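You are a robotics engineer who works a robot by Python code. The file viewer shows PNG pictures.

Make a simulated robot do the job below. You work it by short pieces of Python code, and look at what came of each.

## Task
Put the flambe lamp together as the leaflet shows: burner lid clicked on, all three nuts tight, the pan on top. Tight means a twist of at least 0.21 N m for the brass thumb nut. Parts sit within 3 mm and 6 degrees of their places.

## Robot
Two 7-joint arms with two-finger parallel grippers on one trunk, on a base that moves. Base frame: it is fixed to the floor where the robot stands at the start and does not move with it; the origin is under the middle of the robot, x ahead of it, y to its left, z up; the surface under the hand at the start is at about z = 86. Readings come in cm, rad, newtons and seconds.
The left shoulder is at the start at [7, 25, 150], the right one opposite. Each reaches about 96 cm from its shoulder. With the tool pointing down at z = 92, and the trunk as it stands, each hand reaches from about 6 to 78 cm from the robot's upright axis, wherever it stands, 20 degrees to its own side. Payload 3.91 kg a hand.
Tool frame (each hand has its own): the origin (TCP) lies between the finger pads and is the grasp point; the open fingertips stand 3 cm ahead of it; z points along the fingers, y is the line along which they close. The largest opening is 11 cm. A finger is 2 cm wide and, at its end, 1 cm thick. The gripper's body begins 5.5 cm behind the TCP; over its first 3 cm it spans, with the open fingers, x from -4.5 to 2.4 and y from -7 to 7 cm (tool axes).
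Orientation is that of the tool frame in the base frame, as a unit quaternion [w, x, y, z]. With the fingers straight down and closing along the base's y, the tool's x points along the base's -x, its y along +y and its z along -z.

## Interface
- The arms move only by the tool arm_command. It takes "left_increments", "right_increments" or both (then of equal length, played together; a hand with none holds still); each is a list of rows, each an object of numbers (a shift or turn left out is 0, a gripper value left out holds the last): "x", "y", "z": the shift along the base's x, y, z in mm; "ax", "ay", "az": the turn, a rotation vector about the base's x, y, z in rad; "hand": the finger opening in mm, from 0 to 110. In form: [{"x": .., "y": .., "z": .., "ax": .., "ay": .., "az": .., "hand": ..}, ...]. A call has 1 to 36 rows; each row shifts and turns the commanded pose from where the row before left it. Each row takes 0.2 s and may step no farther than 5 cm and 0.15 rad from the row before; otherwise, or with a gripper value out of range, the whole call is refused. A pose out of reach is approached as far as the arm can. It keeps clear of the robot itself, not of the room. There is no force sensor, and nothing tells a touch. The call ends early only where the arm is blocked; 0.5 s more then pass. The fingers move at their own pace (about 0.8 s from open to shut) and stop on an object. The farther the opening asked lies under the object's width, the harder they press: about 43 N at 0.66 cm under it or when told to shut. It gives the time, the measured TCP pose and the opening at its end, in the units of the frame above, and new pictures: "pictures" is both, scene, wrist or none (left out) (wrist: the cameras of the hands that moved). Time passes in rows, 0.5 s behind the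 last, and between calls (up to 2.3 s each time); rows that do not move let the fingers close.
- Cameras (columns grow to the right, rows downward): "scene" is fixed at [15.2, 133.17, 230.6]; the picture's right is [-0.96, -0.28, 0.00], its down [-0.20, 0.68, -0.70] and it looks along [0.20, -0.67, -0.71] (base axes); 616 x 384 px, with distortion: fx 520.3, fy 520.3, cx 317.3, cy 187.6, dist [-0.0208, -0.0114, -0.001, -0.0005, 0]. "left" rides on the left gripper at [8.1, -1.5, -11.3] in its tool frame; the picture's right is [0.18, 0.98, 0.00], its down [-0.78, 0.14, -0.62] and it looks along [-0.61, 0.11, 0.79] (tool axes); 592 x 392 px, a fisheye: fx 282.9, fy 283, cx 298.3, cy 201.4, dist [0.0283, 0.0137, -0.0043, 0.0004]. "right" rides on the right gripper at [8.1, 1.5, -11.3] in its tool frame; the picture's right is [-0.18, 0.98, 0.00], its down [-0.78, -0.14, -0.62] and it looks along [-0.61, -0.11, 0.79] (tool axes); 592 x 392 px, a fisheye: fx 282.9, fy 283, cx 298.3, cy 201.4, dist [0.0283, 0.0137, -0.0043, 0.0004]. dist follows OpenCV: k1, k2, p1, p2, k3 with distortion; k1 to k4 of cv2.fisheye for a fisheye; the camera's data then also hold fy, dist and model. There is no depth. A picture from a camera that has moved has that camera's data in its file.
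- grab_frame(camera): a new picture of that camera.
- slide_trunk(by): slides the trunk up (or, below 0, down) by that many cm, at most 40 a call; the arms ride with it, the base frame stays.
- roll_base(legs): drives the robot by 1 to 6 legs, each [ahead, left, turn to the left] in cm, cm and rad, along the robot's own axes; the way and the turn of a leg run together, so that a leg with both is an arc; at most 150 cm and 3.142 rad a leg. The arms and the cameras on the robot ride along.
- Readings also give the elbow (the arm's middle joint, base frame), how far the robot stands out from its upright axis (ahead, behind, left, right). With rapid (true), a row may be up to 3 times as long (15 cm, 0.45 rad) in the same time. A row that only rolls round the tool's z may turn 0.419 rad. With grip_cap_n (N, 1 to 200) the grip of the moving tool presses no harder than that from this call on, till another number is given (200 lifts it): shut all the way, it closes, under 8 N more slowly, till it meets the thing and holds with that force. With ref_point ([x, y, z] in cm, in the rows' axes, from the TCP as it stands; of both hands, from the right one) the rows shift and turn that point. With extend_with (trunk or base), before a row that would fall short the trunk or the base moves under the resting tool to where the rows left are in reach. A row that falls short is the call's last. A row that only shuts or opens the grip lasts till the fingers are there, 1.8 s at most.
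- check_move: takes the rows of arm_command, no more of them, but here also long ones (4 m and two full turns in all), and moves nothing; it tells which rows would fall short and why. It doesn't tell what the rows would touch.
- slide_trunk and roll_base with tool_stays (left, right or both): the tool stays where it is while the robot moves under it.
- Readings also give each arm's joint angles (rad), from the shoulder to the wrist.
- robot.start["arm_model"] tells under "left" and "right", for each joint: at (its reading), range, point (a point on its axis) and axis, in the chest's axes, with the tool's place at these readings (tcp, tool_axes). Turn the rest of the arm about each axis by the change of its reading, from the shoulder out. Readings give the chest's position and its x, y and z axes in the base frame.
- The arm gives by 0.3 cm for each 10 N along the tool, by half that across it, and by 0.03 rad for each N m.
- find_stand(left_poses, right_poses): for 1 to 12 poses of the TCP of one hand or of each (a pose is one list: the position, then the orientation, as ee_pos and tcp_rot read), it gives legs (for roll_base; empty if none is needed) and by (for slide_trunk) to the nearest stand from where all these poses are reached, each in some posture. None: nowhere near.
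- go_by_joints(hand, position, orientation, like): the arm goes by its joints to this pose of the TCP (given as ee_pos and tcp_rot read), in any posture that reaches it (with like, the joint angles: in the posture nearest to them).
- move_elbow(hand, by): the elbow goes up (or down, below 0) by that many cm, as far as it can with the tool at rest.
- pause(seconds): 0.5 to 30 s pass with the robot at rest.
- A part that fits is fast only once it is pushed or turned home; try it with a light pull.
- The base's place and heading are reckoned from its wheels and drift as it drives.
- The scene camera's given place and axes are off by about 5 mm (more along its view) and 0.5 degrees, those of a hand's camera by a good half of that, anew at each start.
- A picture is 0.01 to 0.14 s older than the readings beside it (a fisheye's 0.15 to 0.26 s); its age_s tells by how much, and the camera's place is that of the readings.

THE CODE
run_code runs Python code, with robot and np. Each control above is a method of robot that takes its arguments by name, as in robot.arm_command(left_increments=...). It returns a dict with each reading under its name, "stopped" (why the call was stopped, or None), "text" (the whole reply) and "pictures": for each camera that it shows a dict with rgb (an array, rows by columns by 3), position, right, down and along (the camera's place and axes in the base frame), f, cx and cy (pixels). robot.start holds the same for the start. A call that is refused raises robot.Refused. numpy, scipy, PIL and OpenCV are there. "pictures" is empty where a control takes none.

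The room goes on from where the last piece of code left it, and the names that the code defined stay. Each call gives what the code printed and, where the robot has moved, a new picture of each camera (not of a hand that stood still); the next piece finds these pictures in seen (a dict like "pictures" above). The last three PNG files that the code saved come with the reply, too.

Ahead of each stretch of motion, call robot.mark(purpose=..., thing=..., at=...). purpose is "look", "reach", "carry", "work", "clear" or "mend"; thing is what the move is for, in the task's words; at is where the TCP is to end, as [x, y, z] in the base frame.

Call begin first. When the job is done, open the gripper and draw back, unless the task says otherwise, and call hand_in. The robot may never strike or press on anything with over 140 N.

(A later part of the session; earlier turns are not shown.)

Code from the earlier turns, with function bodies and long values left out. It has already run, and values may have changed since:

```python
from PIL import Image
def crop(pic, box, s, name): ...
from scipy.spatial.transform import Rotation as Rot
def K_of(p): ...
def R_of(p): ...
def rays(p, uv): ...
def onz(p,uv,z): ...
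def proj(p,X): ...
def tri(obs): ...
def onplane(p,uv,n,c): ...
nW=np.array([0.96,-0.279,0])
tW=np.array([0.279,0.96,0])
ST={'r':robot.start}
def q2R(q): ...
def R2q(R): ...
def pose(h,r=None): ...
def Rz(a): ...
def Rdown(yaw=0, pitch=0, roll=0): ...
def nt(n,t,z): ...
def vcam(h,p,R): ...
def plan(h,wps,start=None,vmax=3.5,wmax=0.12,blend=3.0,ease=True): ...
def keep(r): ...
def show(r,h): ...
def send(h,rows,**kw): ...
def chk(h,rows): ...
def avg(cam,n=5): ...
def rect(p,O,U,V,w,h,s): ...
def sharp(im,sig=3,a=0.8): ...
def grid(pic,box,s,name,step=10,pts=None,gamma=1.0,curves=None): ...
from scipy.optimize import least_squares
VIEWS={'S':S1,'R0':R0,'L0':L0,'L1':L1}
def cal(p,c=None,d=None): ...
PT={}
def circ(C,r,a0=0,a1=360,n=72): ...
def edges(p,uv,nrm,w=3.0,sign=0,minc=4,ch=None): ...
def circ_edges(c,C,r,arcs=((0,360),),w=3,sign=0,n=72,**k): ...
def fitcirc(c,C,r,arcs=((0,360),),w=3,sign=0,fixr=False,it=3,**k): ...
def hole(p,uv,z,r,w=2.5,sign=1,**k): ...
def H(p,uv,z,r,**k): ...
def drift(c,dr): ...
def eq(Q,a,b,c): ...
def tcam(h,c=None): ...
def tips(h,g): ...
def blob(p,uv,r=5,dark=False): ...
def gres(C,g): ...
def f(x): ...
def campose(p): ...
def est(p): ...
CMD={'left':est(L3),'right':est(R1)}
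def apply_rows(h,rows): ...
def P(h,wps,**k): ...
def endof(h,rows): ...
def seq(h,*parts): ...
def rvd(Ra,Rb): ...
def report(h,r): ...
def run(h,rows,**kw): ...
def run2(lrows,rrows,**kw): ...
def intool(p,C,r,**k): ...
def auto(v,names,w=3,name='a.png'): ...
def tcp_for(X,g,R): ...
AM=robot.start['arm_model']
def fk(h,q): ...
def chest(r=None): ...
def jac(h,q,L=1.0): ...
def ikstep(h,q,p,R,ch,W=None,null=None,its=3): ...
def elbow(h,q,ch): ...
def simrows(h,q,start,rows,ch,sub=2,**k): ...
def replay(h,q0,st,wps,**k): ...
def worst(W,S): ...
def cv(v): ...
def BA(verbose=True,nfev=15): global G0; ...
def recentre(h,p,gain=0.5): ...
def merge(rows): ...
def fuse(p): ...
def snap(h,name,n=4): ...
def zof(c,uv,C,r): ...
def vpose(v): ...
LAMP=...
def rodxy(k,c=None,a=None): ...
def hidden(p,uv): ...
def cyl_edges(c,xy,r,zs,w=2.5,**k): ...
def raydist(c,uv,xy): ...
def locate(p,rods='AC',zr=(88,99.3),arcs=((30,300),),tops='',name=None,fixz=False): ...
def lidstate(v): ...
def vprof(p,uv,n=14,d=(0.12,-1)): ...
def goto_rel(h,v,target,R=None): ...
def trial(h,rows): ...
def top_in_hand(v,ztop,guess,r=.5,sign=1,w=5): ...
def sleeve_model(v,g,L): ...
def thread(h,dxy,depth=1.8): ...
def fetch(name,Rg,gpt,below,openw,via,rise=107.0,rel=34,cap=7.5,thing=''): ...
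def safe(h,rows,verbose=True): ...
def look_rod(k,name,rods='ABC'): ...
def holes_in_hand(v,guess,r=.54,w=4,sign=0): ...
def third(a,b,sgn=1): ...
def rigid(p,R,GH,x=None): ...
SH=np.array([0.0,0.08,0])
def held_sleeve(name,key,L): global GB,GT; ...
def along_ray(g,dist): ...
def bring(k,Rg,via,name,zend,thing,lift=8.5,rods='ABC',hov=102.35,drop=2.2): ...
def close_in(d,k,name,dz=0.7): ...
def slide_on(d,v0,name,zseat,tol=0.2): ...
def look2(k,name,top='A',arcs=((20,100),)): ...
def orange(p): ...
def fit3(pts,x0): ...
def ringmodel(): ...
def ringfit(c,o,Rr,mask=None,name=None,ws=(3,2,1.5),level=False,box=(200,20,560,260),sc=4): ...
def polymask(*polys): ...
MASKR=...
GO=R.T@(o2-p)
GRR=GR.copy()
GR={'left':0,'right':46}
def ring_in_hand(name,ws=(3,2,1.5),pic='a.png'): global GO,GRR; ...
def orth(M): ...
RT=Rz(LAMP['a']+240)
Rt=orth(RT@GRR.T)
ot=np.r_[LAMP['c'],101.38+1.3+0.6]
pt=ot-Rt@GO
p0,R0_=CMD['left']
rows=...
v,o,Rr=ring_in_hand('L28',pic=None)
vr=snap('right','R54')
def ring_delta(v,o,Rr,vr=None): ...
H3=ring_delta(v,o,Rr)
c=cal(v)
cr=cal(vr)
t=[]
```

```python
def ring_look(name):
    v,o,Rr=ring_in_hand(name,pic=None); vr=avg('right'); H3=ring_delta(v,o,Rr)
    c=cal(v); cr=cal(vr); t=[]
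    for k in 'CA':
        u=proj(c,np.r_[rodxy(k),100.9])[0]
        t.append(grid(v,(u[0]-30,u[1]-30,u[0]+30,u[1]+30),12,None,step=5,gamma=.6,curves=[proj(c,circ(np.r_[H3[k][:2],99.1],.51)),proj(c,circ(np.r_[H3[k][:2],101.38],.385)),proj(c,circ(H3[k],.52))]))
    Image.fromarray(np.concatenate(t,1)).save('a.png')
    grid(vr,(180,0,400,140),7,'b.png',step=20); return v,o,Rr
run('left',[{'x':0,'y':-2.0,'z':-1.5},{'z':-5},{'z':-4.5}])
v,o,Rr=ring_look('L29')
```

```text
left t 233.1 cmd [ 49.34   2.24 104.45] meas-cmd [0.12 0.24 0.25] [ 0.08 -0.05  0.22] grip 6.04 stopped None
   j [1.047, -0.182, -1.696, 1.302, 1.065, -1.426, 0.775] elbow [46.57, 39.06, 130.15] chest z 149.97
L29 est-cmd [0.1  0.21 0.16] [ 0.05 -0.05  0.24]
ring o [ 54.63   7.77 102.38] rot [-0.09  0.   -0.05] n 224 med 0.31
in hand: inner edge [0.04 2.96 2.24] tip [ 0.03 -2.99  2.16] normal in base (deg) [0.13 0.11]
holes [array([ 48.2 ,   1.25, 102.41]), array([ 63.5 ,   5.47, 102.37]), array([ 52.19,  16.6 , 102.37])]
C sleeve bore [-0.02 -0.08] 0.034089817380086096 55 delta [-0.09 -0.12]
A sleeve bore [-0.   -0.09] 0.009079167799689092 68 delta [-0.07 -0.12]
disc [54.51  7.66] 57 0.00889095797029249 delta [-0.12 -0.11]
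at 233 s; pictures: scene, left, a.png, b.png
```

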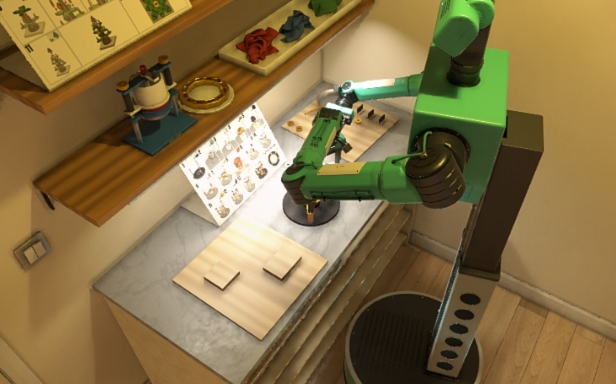

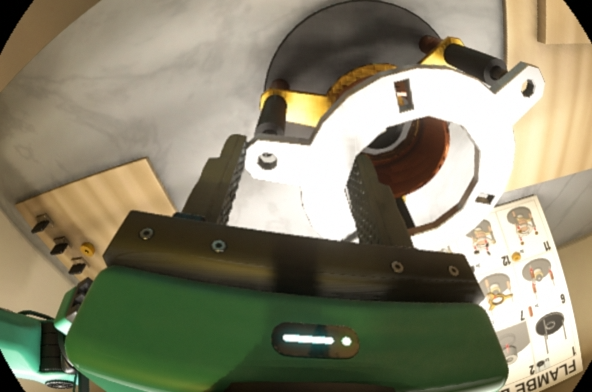

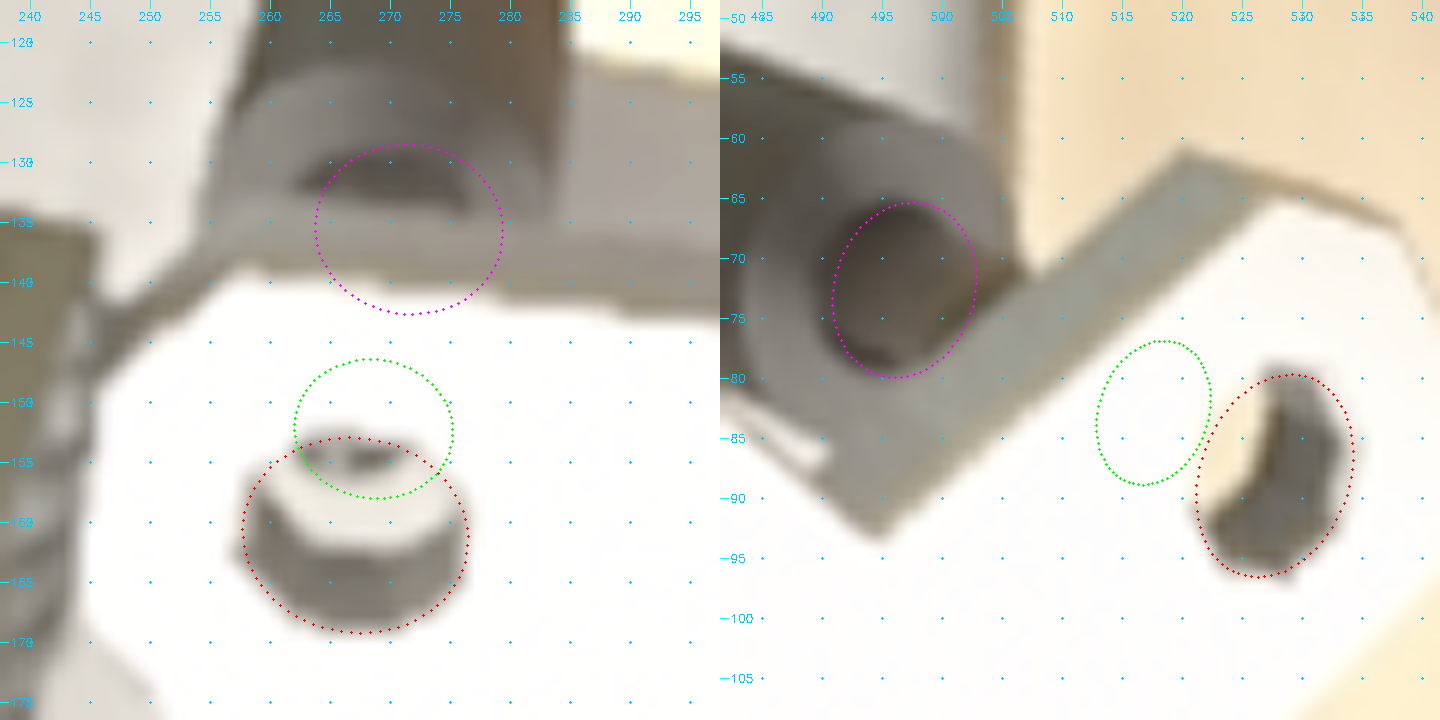

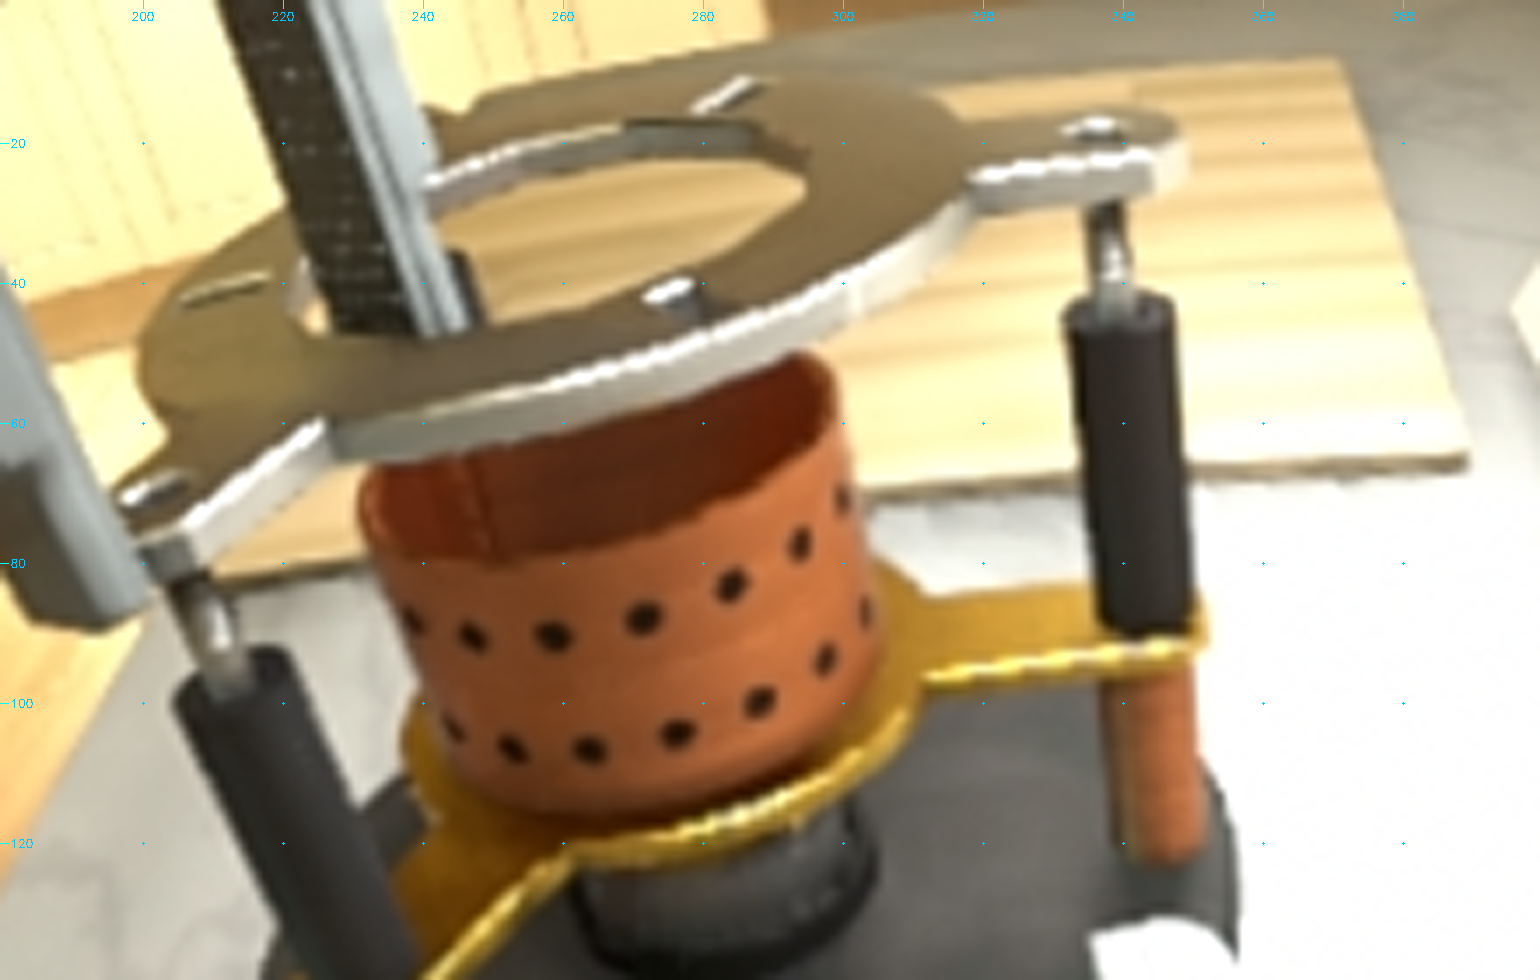

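```python
run('left',[{'x':-0.8,'y':-1.1,'z':-1.0},{'z':-2},{'z':-3},{'z':-3},{'z':-3}])
v,o,Rr=ring_look('L30')
```

```text
left t 234.5 cmd [ 49.26   2.13 103.25] meas-cmd [0.12 0.1  0.13] [ 0.18 -0.1   0.22] grip 6.04 stopped None
   j [1.028, -0.188, -1.707, 1.276, 1.052, -1.41, 0.766] elbow [46.25, 38.5, 129.74] chest z 149.97
L30 est-cmd [0.13 0.1  0.06] [ 0.14 -0.08  0.25]
ring o [ 54.58   7.55 101.1 ] rot [ 0.1  -0.01  0.04] n 217 med 0.31
in hand: inner edge [0.04 2.96 2.24] tip [ 0.02 -2.99  2.17] normal in base (deg) [ 0.09 -0.08]
holes [array([ 48.16,   1.02, 101.1 ]), array([ 63.45,   5.26, 101.08]), array([ 52.14,  16.38, 101.11])]
C sleeve bore [-0.06  0.13] 0.04175382025679719 12 delta [-0.09  0.32]
A sleeve bore [-0.24 -0.08] 0.024443127042092866 18 delta [-0.25  0.11]
disc [54.59  7.65] 54 0.010176536818811144 delta [0.01 0.1 ]
at 234 s; pictures: scene, left, a.png, b.png
```

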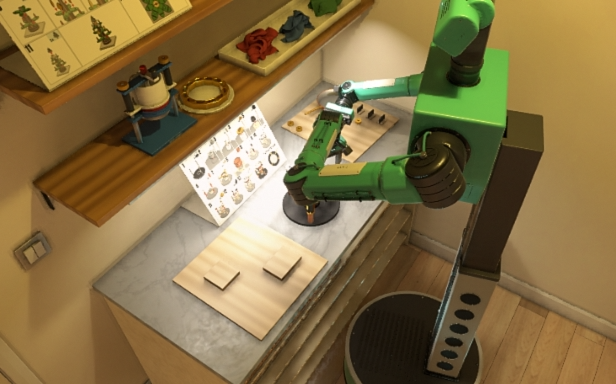

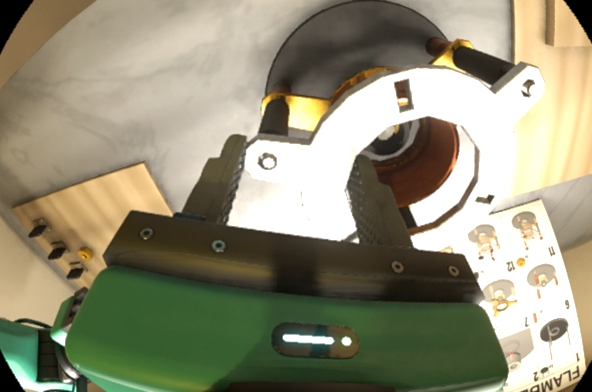

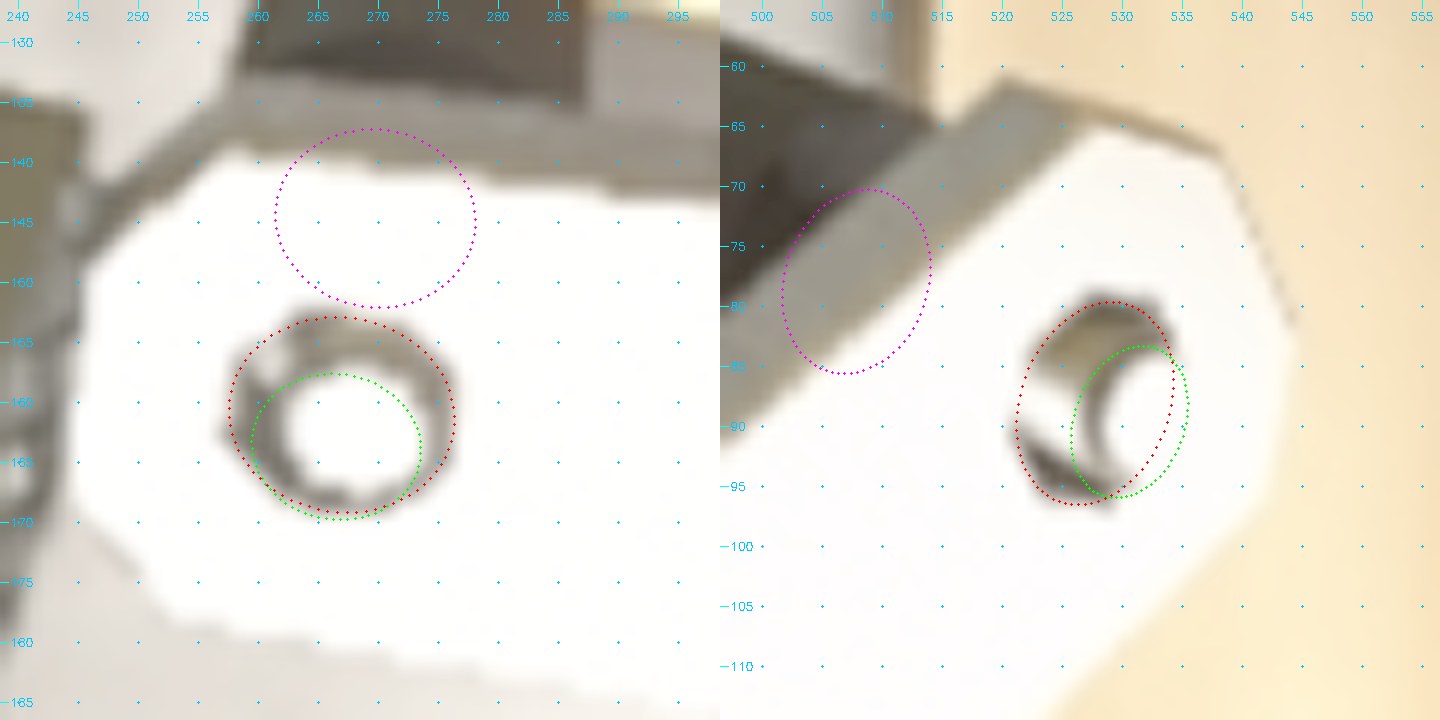

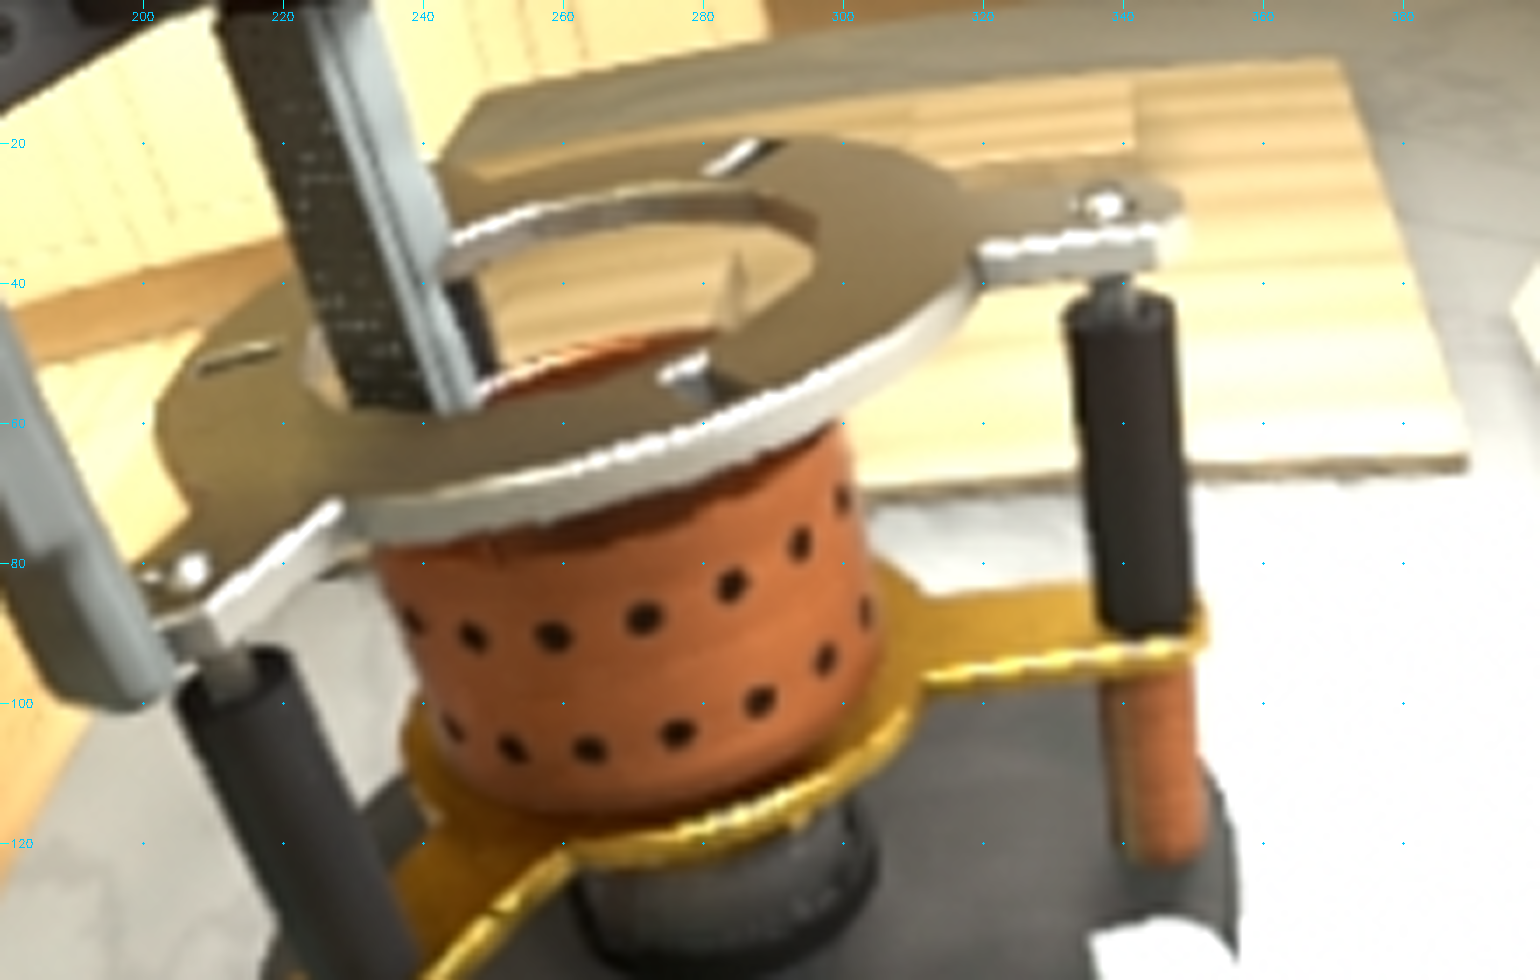

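```python
run('left',[{'x':0.1,'y':0.6,'z':-3},{'z':-5},{'z':-4},{'z':-2.5},{'z':-1}])
v,o,Rr=ring_in_hand('L31',pic=None); vr=snap('right','R55'); grid(vr,(180,0,400,140),7,'b.png',step=20)
```

```text
left t 235.6 cmd [ 49.27   2.19 101.7 ] meas-cmd [0.   0.22 0.43] [ 0.25 -0.25  0.07] grip 6.04 stopped None
   j [1.012, -0.194, -1.716, 1.25, 1.038, -1.393, 0.754] elbow [45.45, 38.41, 128.85] chest z 150.02
L31 est-cmd [0.01 0.17 0.39] [ 0.22 -0.22  0.14]
ring o [54.48  7.67 99.91] rot [-0.03  0.04 -0.03] n 210 med 0.33
in hand: inner edge [0.04 2.95 2.23] tip [ 0.03 -3.    2.16] normal in base (deg) [ 0.   -0.14]
holes [array([48.04,  1.15, 99.89]), array([63.34,  5.35, 99.9 ]), array([52.06, 16.5 , 99.93])]
R55 est-cmd [-0.14  0.07  0.03] [-0.35  0.23 -0.07]
at 236 s; pictures: scene, left, b.png
```

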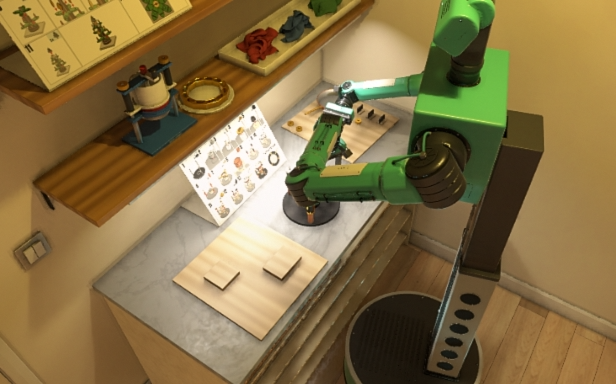

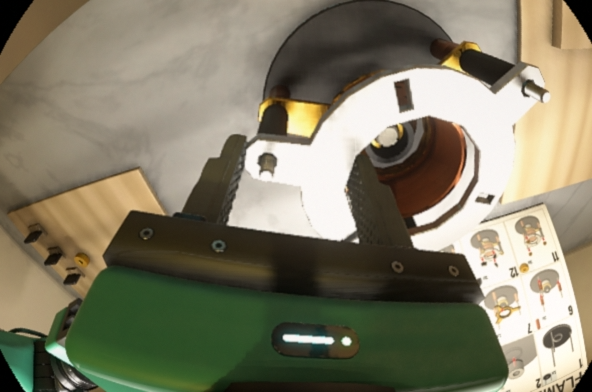

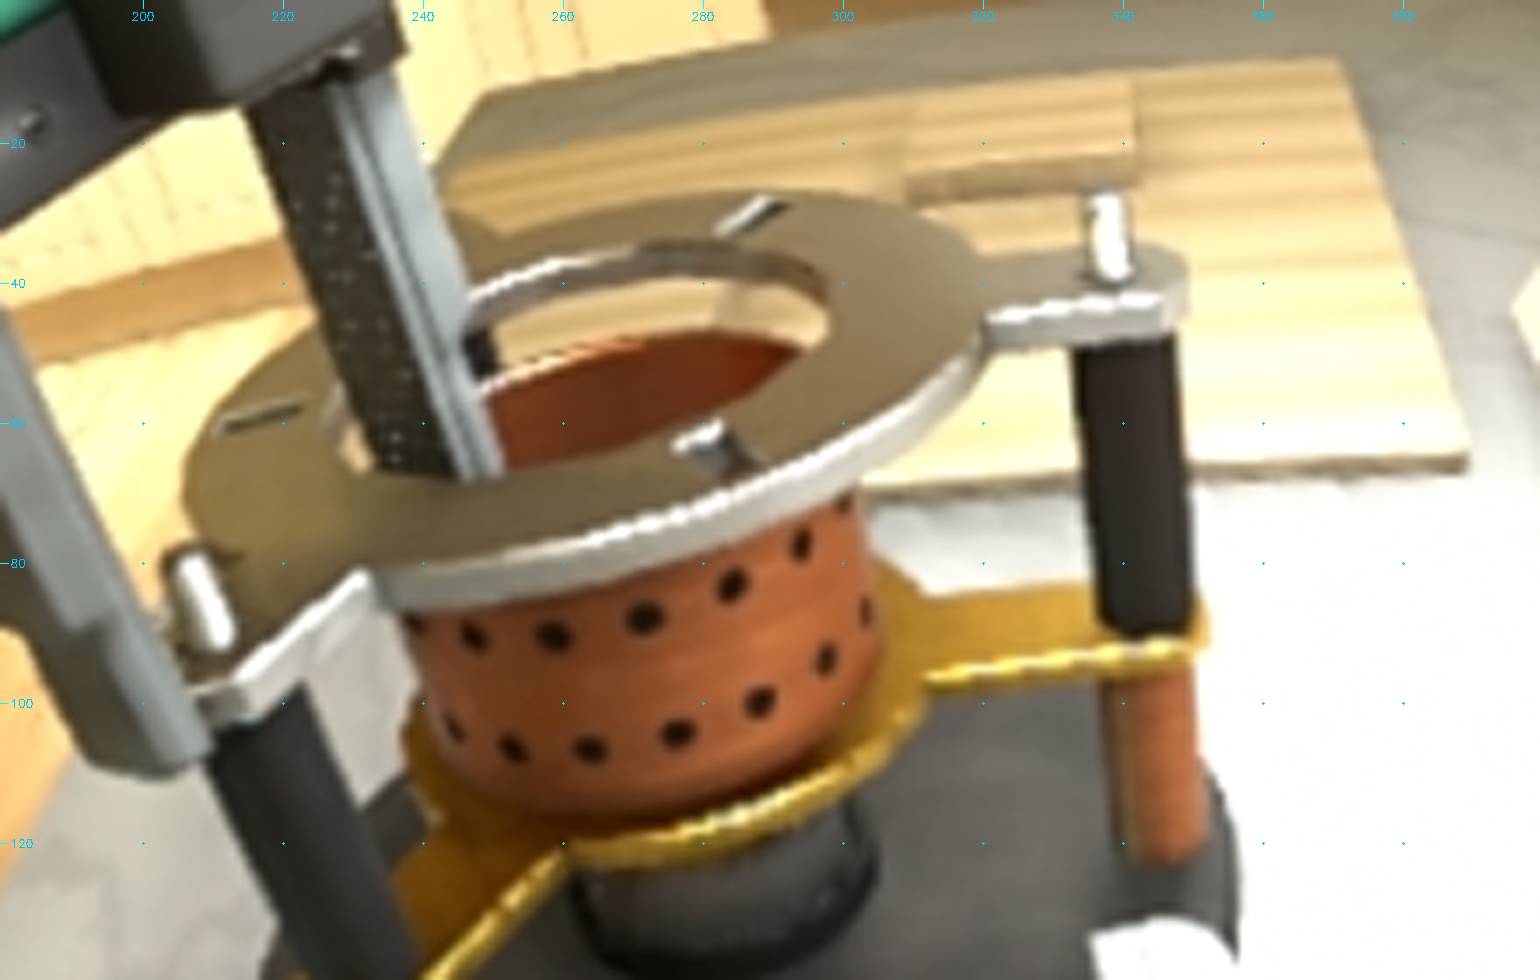

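```python
def simpath(h,dz,wps,q=None,start=None,lab=None):
    ch=chest(); q=np.array(ST['r'][h+'_joint angles']) if q is None else q
    st=(ch[0]+ch[1]@fk(h,q)[0],CMD[h][1]); rg=np.array(AM[h]['range'])
    if dz: q=simrows(h,q,st,[{'z':-dz*10/8}]*8,ch)[-1]
    ch=(ch[0]+[0,0,dz],ch[1])
    for i,w in enumerate(wps):
        rows=plan(h,[w[1:]],start=st); qs=np.array(simrows(h,q,st,rows,ch)); q=qs[-1]; st=(np.array(w[1],float),w[2])
        if not w[0]: continue
        E=np.array([elbow(h,x,ch) for x in qs]); W=np.array([ch[0]+ch[1]@fk(h,x)[2][5] for x in qs])
        s=np.linspace(0,1,12)[:,None,None]; F=(E*(1-s)+W*s).reshape(-1,3); shelf=np.hypot(np.maximum(63.0-F@nW,0),np.maximum(130.5-F[:,2],0)).min()
        print('  %-6s'%w[0],'q',q.round(2),'minmargin %.2f(j%d)'%(np.minimum(qs-rg[:,0],rg[:,1]-qs).min(),np.minimum(qs-rg[:,0],rg[:,1]-qs).min(0).argmin()+1),'elbow t %.1f z %.0f shelf %.1f'%((E@tW).min(),E[-1,2],shelf))
    return q
V=lambda *a:np.array(a,float)
for dz in (0,-10,-16):
    print('trunk',dz)
    wps=[('',V(52,-28,104),Rdown(-20,-25)),('n3up',V(48.4,-43.3,96),Rdown(74)),('n3',V(48.4,-43.3,90),Rdown(74)),('',V(48.4,-40,100),Rdown(90)),('C',V(48.15,1.2,107),Rdown(205)),('Cdn',V(48.15,1.2,103.5),Rdown(205)),('',V(48.15,1.2,103.5),Rdown(50)),('Cend',V(48.15,1.2,103.5),Rdown(-100)),('',V(55,-5,107),Rdown(-60))]
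    if dz: wps+=[('n1',V(71.5,-31.3,90),Rdown(-28)),('',V(66,-20,105),Rdown(60)),('B',V(63.4,5.4,107),Rdown(205)),('',V(63.4,5.4,103.5),Rdown(50)),('Bend',V(63.4,5.4,103.5),Rdown(-100)),('',V(66,-10,106),Rdown(-60)),('n2',V(76.2,-33.8,90),Rdown(-16)),('',V(66,-15,106),Rdown(80)),('A',V(52.1,16.6,107),Rdown(215))]
    simpath('right',dz,wps)
    simpath('left',dz,[('',V(49.3,2.4,108),Rdown(-45)),('park',V(55,33,104.5),Rdown(-92,46))])
```

```text
trunk 0
  n3up   q [ 0.23  1.21 -0.76  1.25  1.35 -1.   -1.37] minmargin 0.31(j6) elbow t -32.6 z 135 shelf 8.3
  n3     q [ 0.26  1.08 -0.78  1.08  1.32 -0.95 -1.45] minmargin 1.02(j6) elbow t -32.2 z 131 shelf 16.2
  C      q [ 0.6   0.84 -1.12  2.07  0.89 -1.57 -2.5 ] minmargin 0.44(j6) elbow t -34.0 z 127 shelf 12.6
  Cdn    q [ 0.56  0.82 -1.14  2.    0.84 -1.5  -2.52] minmargin 0.48(j7) elbow t -20.9 z 126 shelf 18.9
  Cend   q [-0.04 -0.17  0.04  2.   -0.19 -1.95  1.63] minmargin 0.04(j6) elbow t -14.5 z 111 shelf 18.9
  park   q [ 0.96  0.79 -1.62  1.71  1.8  -0.59 -1.08] minmargin 0.29(j2) elbow t 53.1 z 133 shelf 17.4
trunk -10
  n3up   q [ 0.17  1.4  -0.64  1.47  1.43 -1.09 -1.29] minmargin 0.14(j6) elbow t -35.3 z 132 shelf 9.2
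  n3     q [ 0.18  1.28 -0.67  1.35  1.36 -1.05 -1.33] minmargin 0.92(j6) elbow t -35.1 z 128 shelf 16.7
  C      q [ 0.65  0.84 -0.94  2.21  1.04 -1.8  -2.46] minmargin 0.20(j6) elbow t -35.9 z 118 shelf 12.6
  Cdn    q [ 0.61  0.83 -0.97  2.17  0.97 -1.74 -2.49] minmargin 0.27(j6) elbow t -21.1 z 118 shelf 18.9
  Cend   q [ 0.09 -0.19  0.02  2.17 -0.25 -2.24  1.59] minmargin -0.26(j6) elbow t -12.3 z 101 shelf 18.9
  n1     q [ 0.66  0.45  0.01  0.8   0.34 -1.52  0.18] minmargin -0.27(j6) elbow t -8.4 z 113 shelf 8.8
  B      q [ 0.81  0.54 -0.89  1.73  0.96 -1.85 -2.7 ] minmargin 0.09(j6) elbow t -15.5 z 117 shelf 5.2
  Bend   q [ 0.43 -0.36  0.16  1.69 -0.45 -2.06  1.53] minmargin -0.12(j6) elbow t 1.4 z 107 shelf 8.8
  n2     q [ 0.86  0.41  0.12  0.49  0.17 -1.41 -0.15] minmargin -0.11(j6) elbow t -5.8 z 117 shelf 6.3
  A      q [ 0.68  0.35 -0.94  1.98  0.83 -2.02 -2.58] minmargin -0.05(j6) elbow t -10.3 z 111 shelf 5.3
  park   q [ 0.97  0.87 -1.43  1.9   1.69 -0.77 -0.86] minmargin 0.30(j2) elbow t 54.0 z 125 shelf 17.4
trunk -16
  n3up   q [ 0.15  1.52 -0.59  1.56  1.52 -1.13 -1.27] minmargin 0.04(j6) elbow t -36.1 z 131 shelf 9.5
  n3     q [ 0.15  1.4  -0.62  1.47  1.43 -1.09 -1.29] minmargin 0.88(j6) elbow t -36.0 z 126 shelf 16.8
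  C      q [ 0.72  0.81 -0.84  2.27  1.16 -1.94 -2.41] minmargin 0.07(j6) elbow t -36.4 z 113 shelf 12.6
  Cdn    q [ 0.67  0.82 -0.88  2.24  1.08 -1.87 -2.45] minmargin 0.14(j6) elbow t -20.3 z 112 shelf 18.9
  Cend   q [ 0.2  -0.15 -0.02  2.24 -0.22 -2.43  1.62] minmargin -0.44(j6) elbow t -10.8 z 96 shelf 18.9
  n1     q [ 0.66  0.49 -0.    0.96  0.38 -1.67  0.22] minmargin -0.43(j6) elbow t -9.9 z 107 shelf 8.8
  B      q [ 0.9   0.54 -0.86  1.78  1.04 -1.95 -2.65] minmargin -0.02(j6) elbow t -16.1 z 113 shelf 5.2
  Bend   q [ 0.51 -0.33  0.11  1.75 -0.43 -2.21  1.55] minmargin -0.26(j6) elbow t 1.5 z 102 shelf 8.8
  n2     q [ 0.9   0.43  0.07  0.56  0.21 -1.51 -0.12] minmargin -0.25(j6) elbow t -6.4 z 113 shelf 6.3
  A      q [ 0.78  0.33 -0.91  2.03  0.96 -2.12 -2.49] minmargin -0.15(j6) elbow t -11.0 z 108 shelf 5.3
  park   q [ 0.96  0.88 -1.27  1.98  1.67 -0.9  -0.75] minmargin 0.29(j2) elbow t 54.0 z 119 shelf 17.4
at 236 s; pictures: none, as the robot has not moved
```

```python
def reachable(h,p,R):
    p0,R0_=CMD[h]; d=(np.array(p)-p0)*10; a=Rot.from_matrix(R@R0_.T).as_rotvec()
    return robot.check_move(**{h+'_increments':[dict(x=d[0],y=d[1],z=d[2],ax=a[0],ay=a[1],az=a[2])]})['text'][:330]
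for nm,p_,R_ in (('n1',V(71.54,-31.3,90),Rdown(-28)),('n1 +4',V(71.54,-31.3,94),Rdown(-28)),('n2',V(76.24,-33.83,90),Rdown(-16)),('n2+6',V(76.24,-33.83,96),Rdown(-16)),('n2+8',V(76.24,-33.83,98),Rdown(-16)),('n2+10',V(76.24,-33.83,100),Rdown(-16))):
    print(nm,reachable('right',p_,R_))
for n in ('R44','R26'):
    pass
t=[grid(VIEWS['R44'],(380,25,520,110),8,None,step=10),grid(VIEWS['R26'],(452,30,592,115),8,None,step=10)]
Image.fromarray(np.concatenate(t,0)).save('a.png')
vr=VIEWS['R55']; grid(vr,(380,0,592,210),5,'b.png',step=0)
```

```text
n1 every row is in reach
n1 +4 every row is in reach
n2 right hand would fall short: row 1 (row 1: joint 4 at its end (1 is at the shoulder); short by 12.3 cm and 0.733 rad; the last pose is in reach with the trunk moved by -10.0 cm; with extend_with the robot looks for a place from which the rows are in reach)
n2+6 right hand would fall short: row 1 (row 1: the arm is stretched; short by 6.1 cm and 0.367 rad; the last pose is in reach with the trunk moved by -5.0 cm; with extend_with the robot looks for a place from which the rows are in reach)
n2+8 right hand would fall short: row 1 (row 1: joint 4 at its end (1 is at the shoulder); short by 3.1 cm and 0.192 rad; the last pose is in reach with the trunk moved by -5.0 cm; with extend_with the robot looks for a place from which the rows are in reach)
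n2+10 every row is in reach
at 236 s; pictures: scene, a.png, b.png
```

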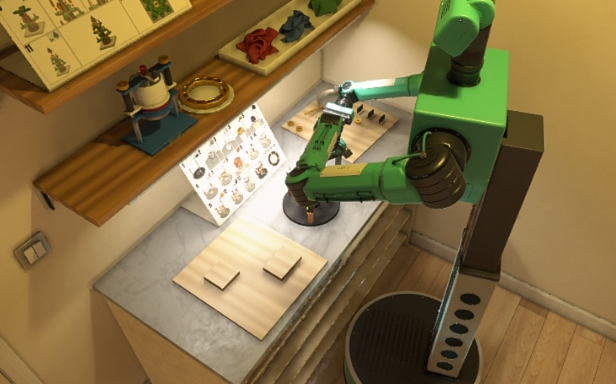

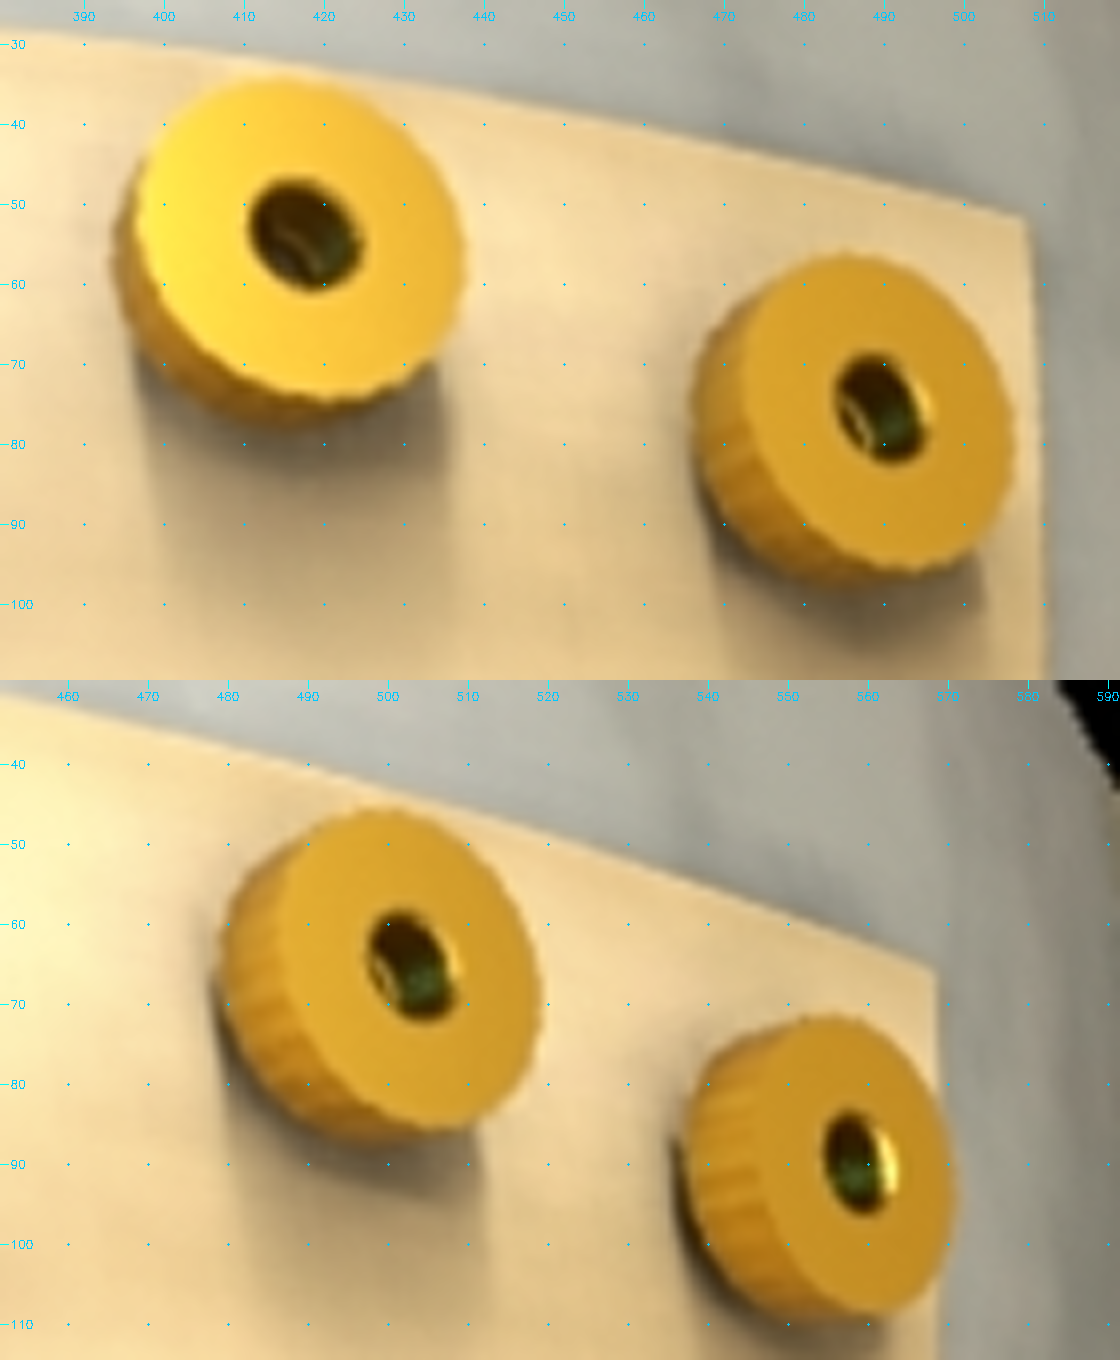

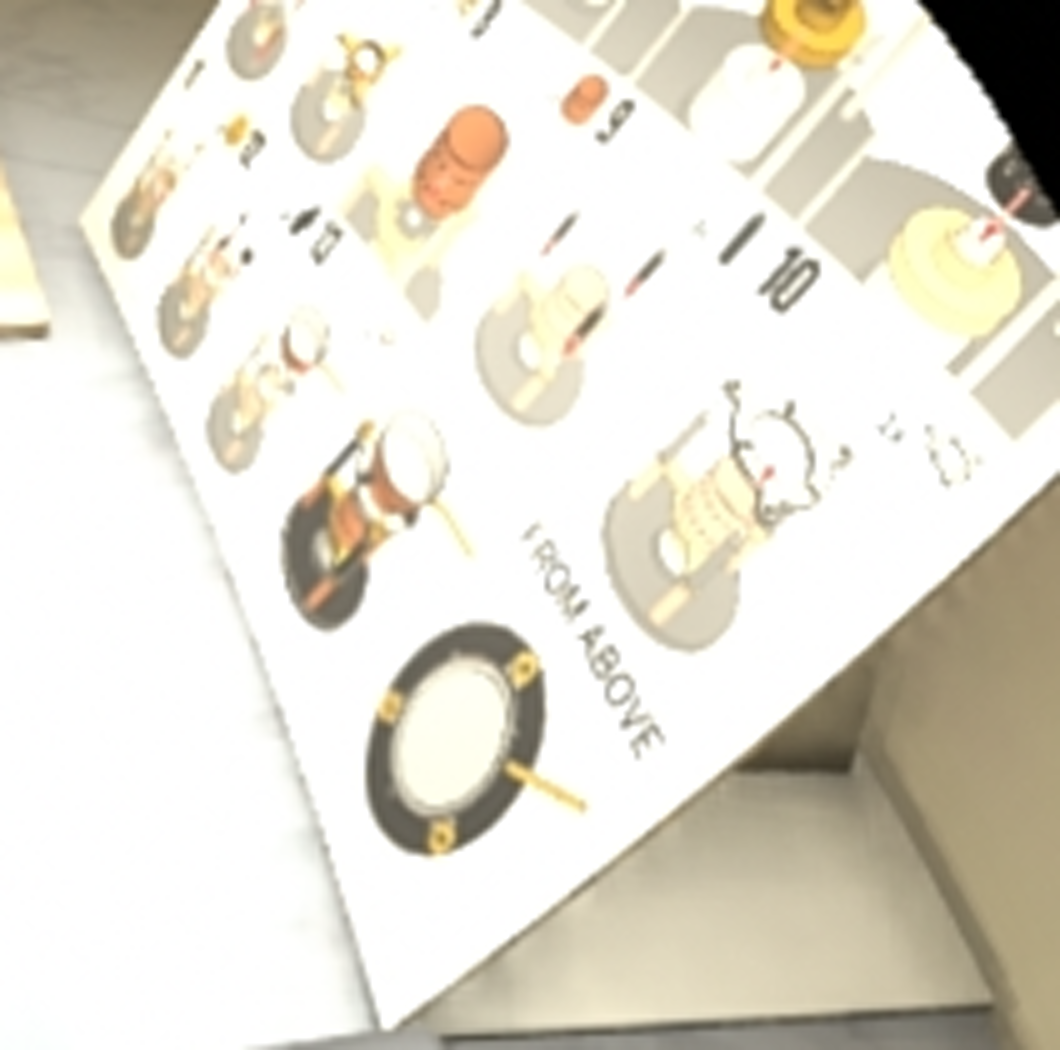

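```python
RINGO=np.r_[LAMP['c'],99.85]
p0,R0_=CMD['left']; PPL=V(55,33,104.5); RPL=Rdown(-92,45)
rows=seq('left',[{'hand':76}],([(np.r_[p0[:2],108.0],R0_),(V(52.5,19,109),Rdown(-68,20),110),(PPL,RPL)],dict(blend=3.5)))
trial('left',rows); print(len(rows),robot.check_move(left_increments=merge([w for w in rows if 'x' in w]))['text'][:200])
robot.mark(purpose='clear',thing='top ring',at=list(PPL)); run('left',rows)
vr=snap('right','R56'); vl=snap('left','L32')
RN=Rdown(74); g3=PT['nut3']+SH; 
rows=seq('right',([(V(52,-29,104),Rdown(-22,-28)),(np.r_[g3[:2],98.5],Rdown(60)),(np.r_[g3[:2],93.3],RN)],dict(blend=4,wmax=0.14)))
if safe('right',rows):
    robot.mark(purpose='reach',thing='first brass nut',at=[g3[0],g3[1],90.1]); run('right',rows); v=snap('right','R57')
    c=cal(v); grid(v,(150,0,450,230),5,'a.png',step=20,curves=[proj(c,circ(g3,.46)),proj(c,circ(g3,1.5)),proj(c,circ(np.r_[g3[:2],86.6],1.5))])
grid(vl,(200,80,400,250),6,'b.png',step=20,gamma=.8)
```

```text
margin [1.84 0.21 0.82 0.62 1.06 0.54 1.96] elbow t 49.5 z 129..135 shelf 17.4 end [ 1.02  0.8  -1.69  1.74  1.8  -0.57 -1.04]
15 every row is in reach
left t 239.9 cmd [ 55.   33.  104.5] meas-cmd [0.15 0.11 0.08] [-0.08 -0.11  0.47] grip 11.01 stopped None
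   j [1.007, 0.794, -1.681, 1.738, 1.778, -0.559, -1.03] elbow [37.6, 75.14, 133.88] chest z 149.83
R56 est-cmd [-0.09  0.11 -0.02] [-0.35  0.24 -0.06]
L32 est-cmd [0.11 0.14 0.03] [-0.03 -0.11  0.48]
rows 25 elbow t min -33.1 z 123..137 shelf 8.6 margin [1.24 1.23 1.82 1.12 0.69 0.24 1.61] every row is in reach
right t 246.1 cmd [ 48.38 -43.25  93.3 ] meas-cmd [0.04 0.08 0.06] [ 0.09  0.07 -0.1 ] grip 4.66 stopped None
   j [0.215, 1.162, -0.738, 1.197, 1.33, -0.977, -1.395] elbow [17.99, -38.06, 133.36] chest z 149.86
R57 est-cmd [ 0.12  0.05 -0.01] [ 0.08 -0.01 -0.08]
at 246 s; pictures: scene, right, left, a.png, b.png
```

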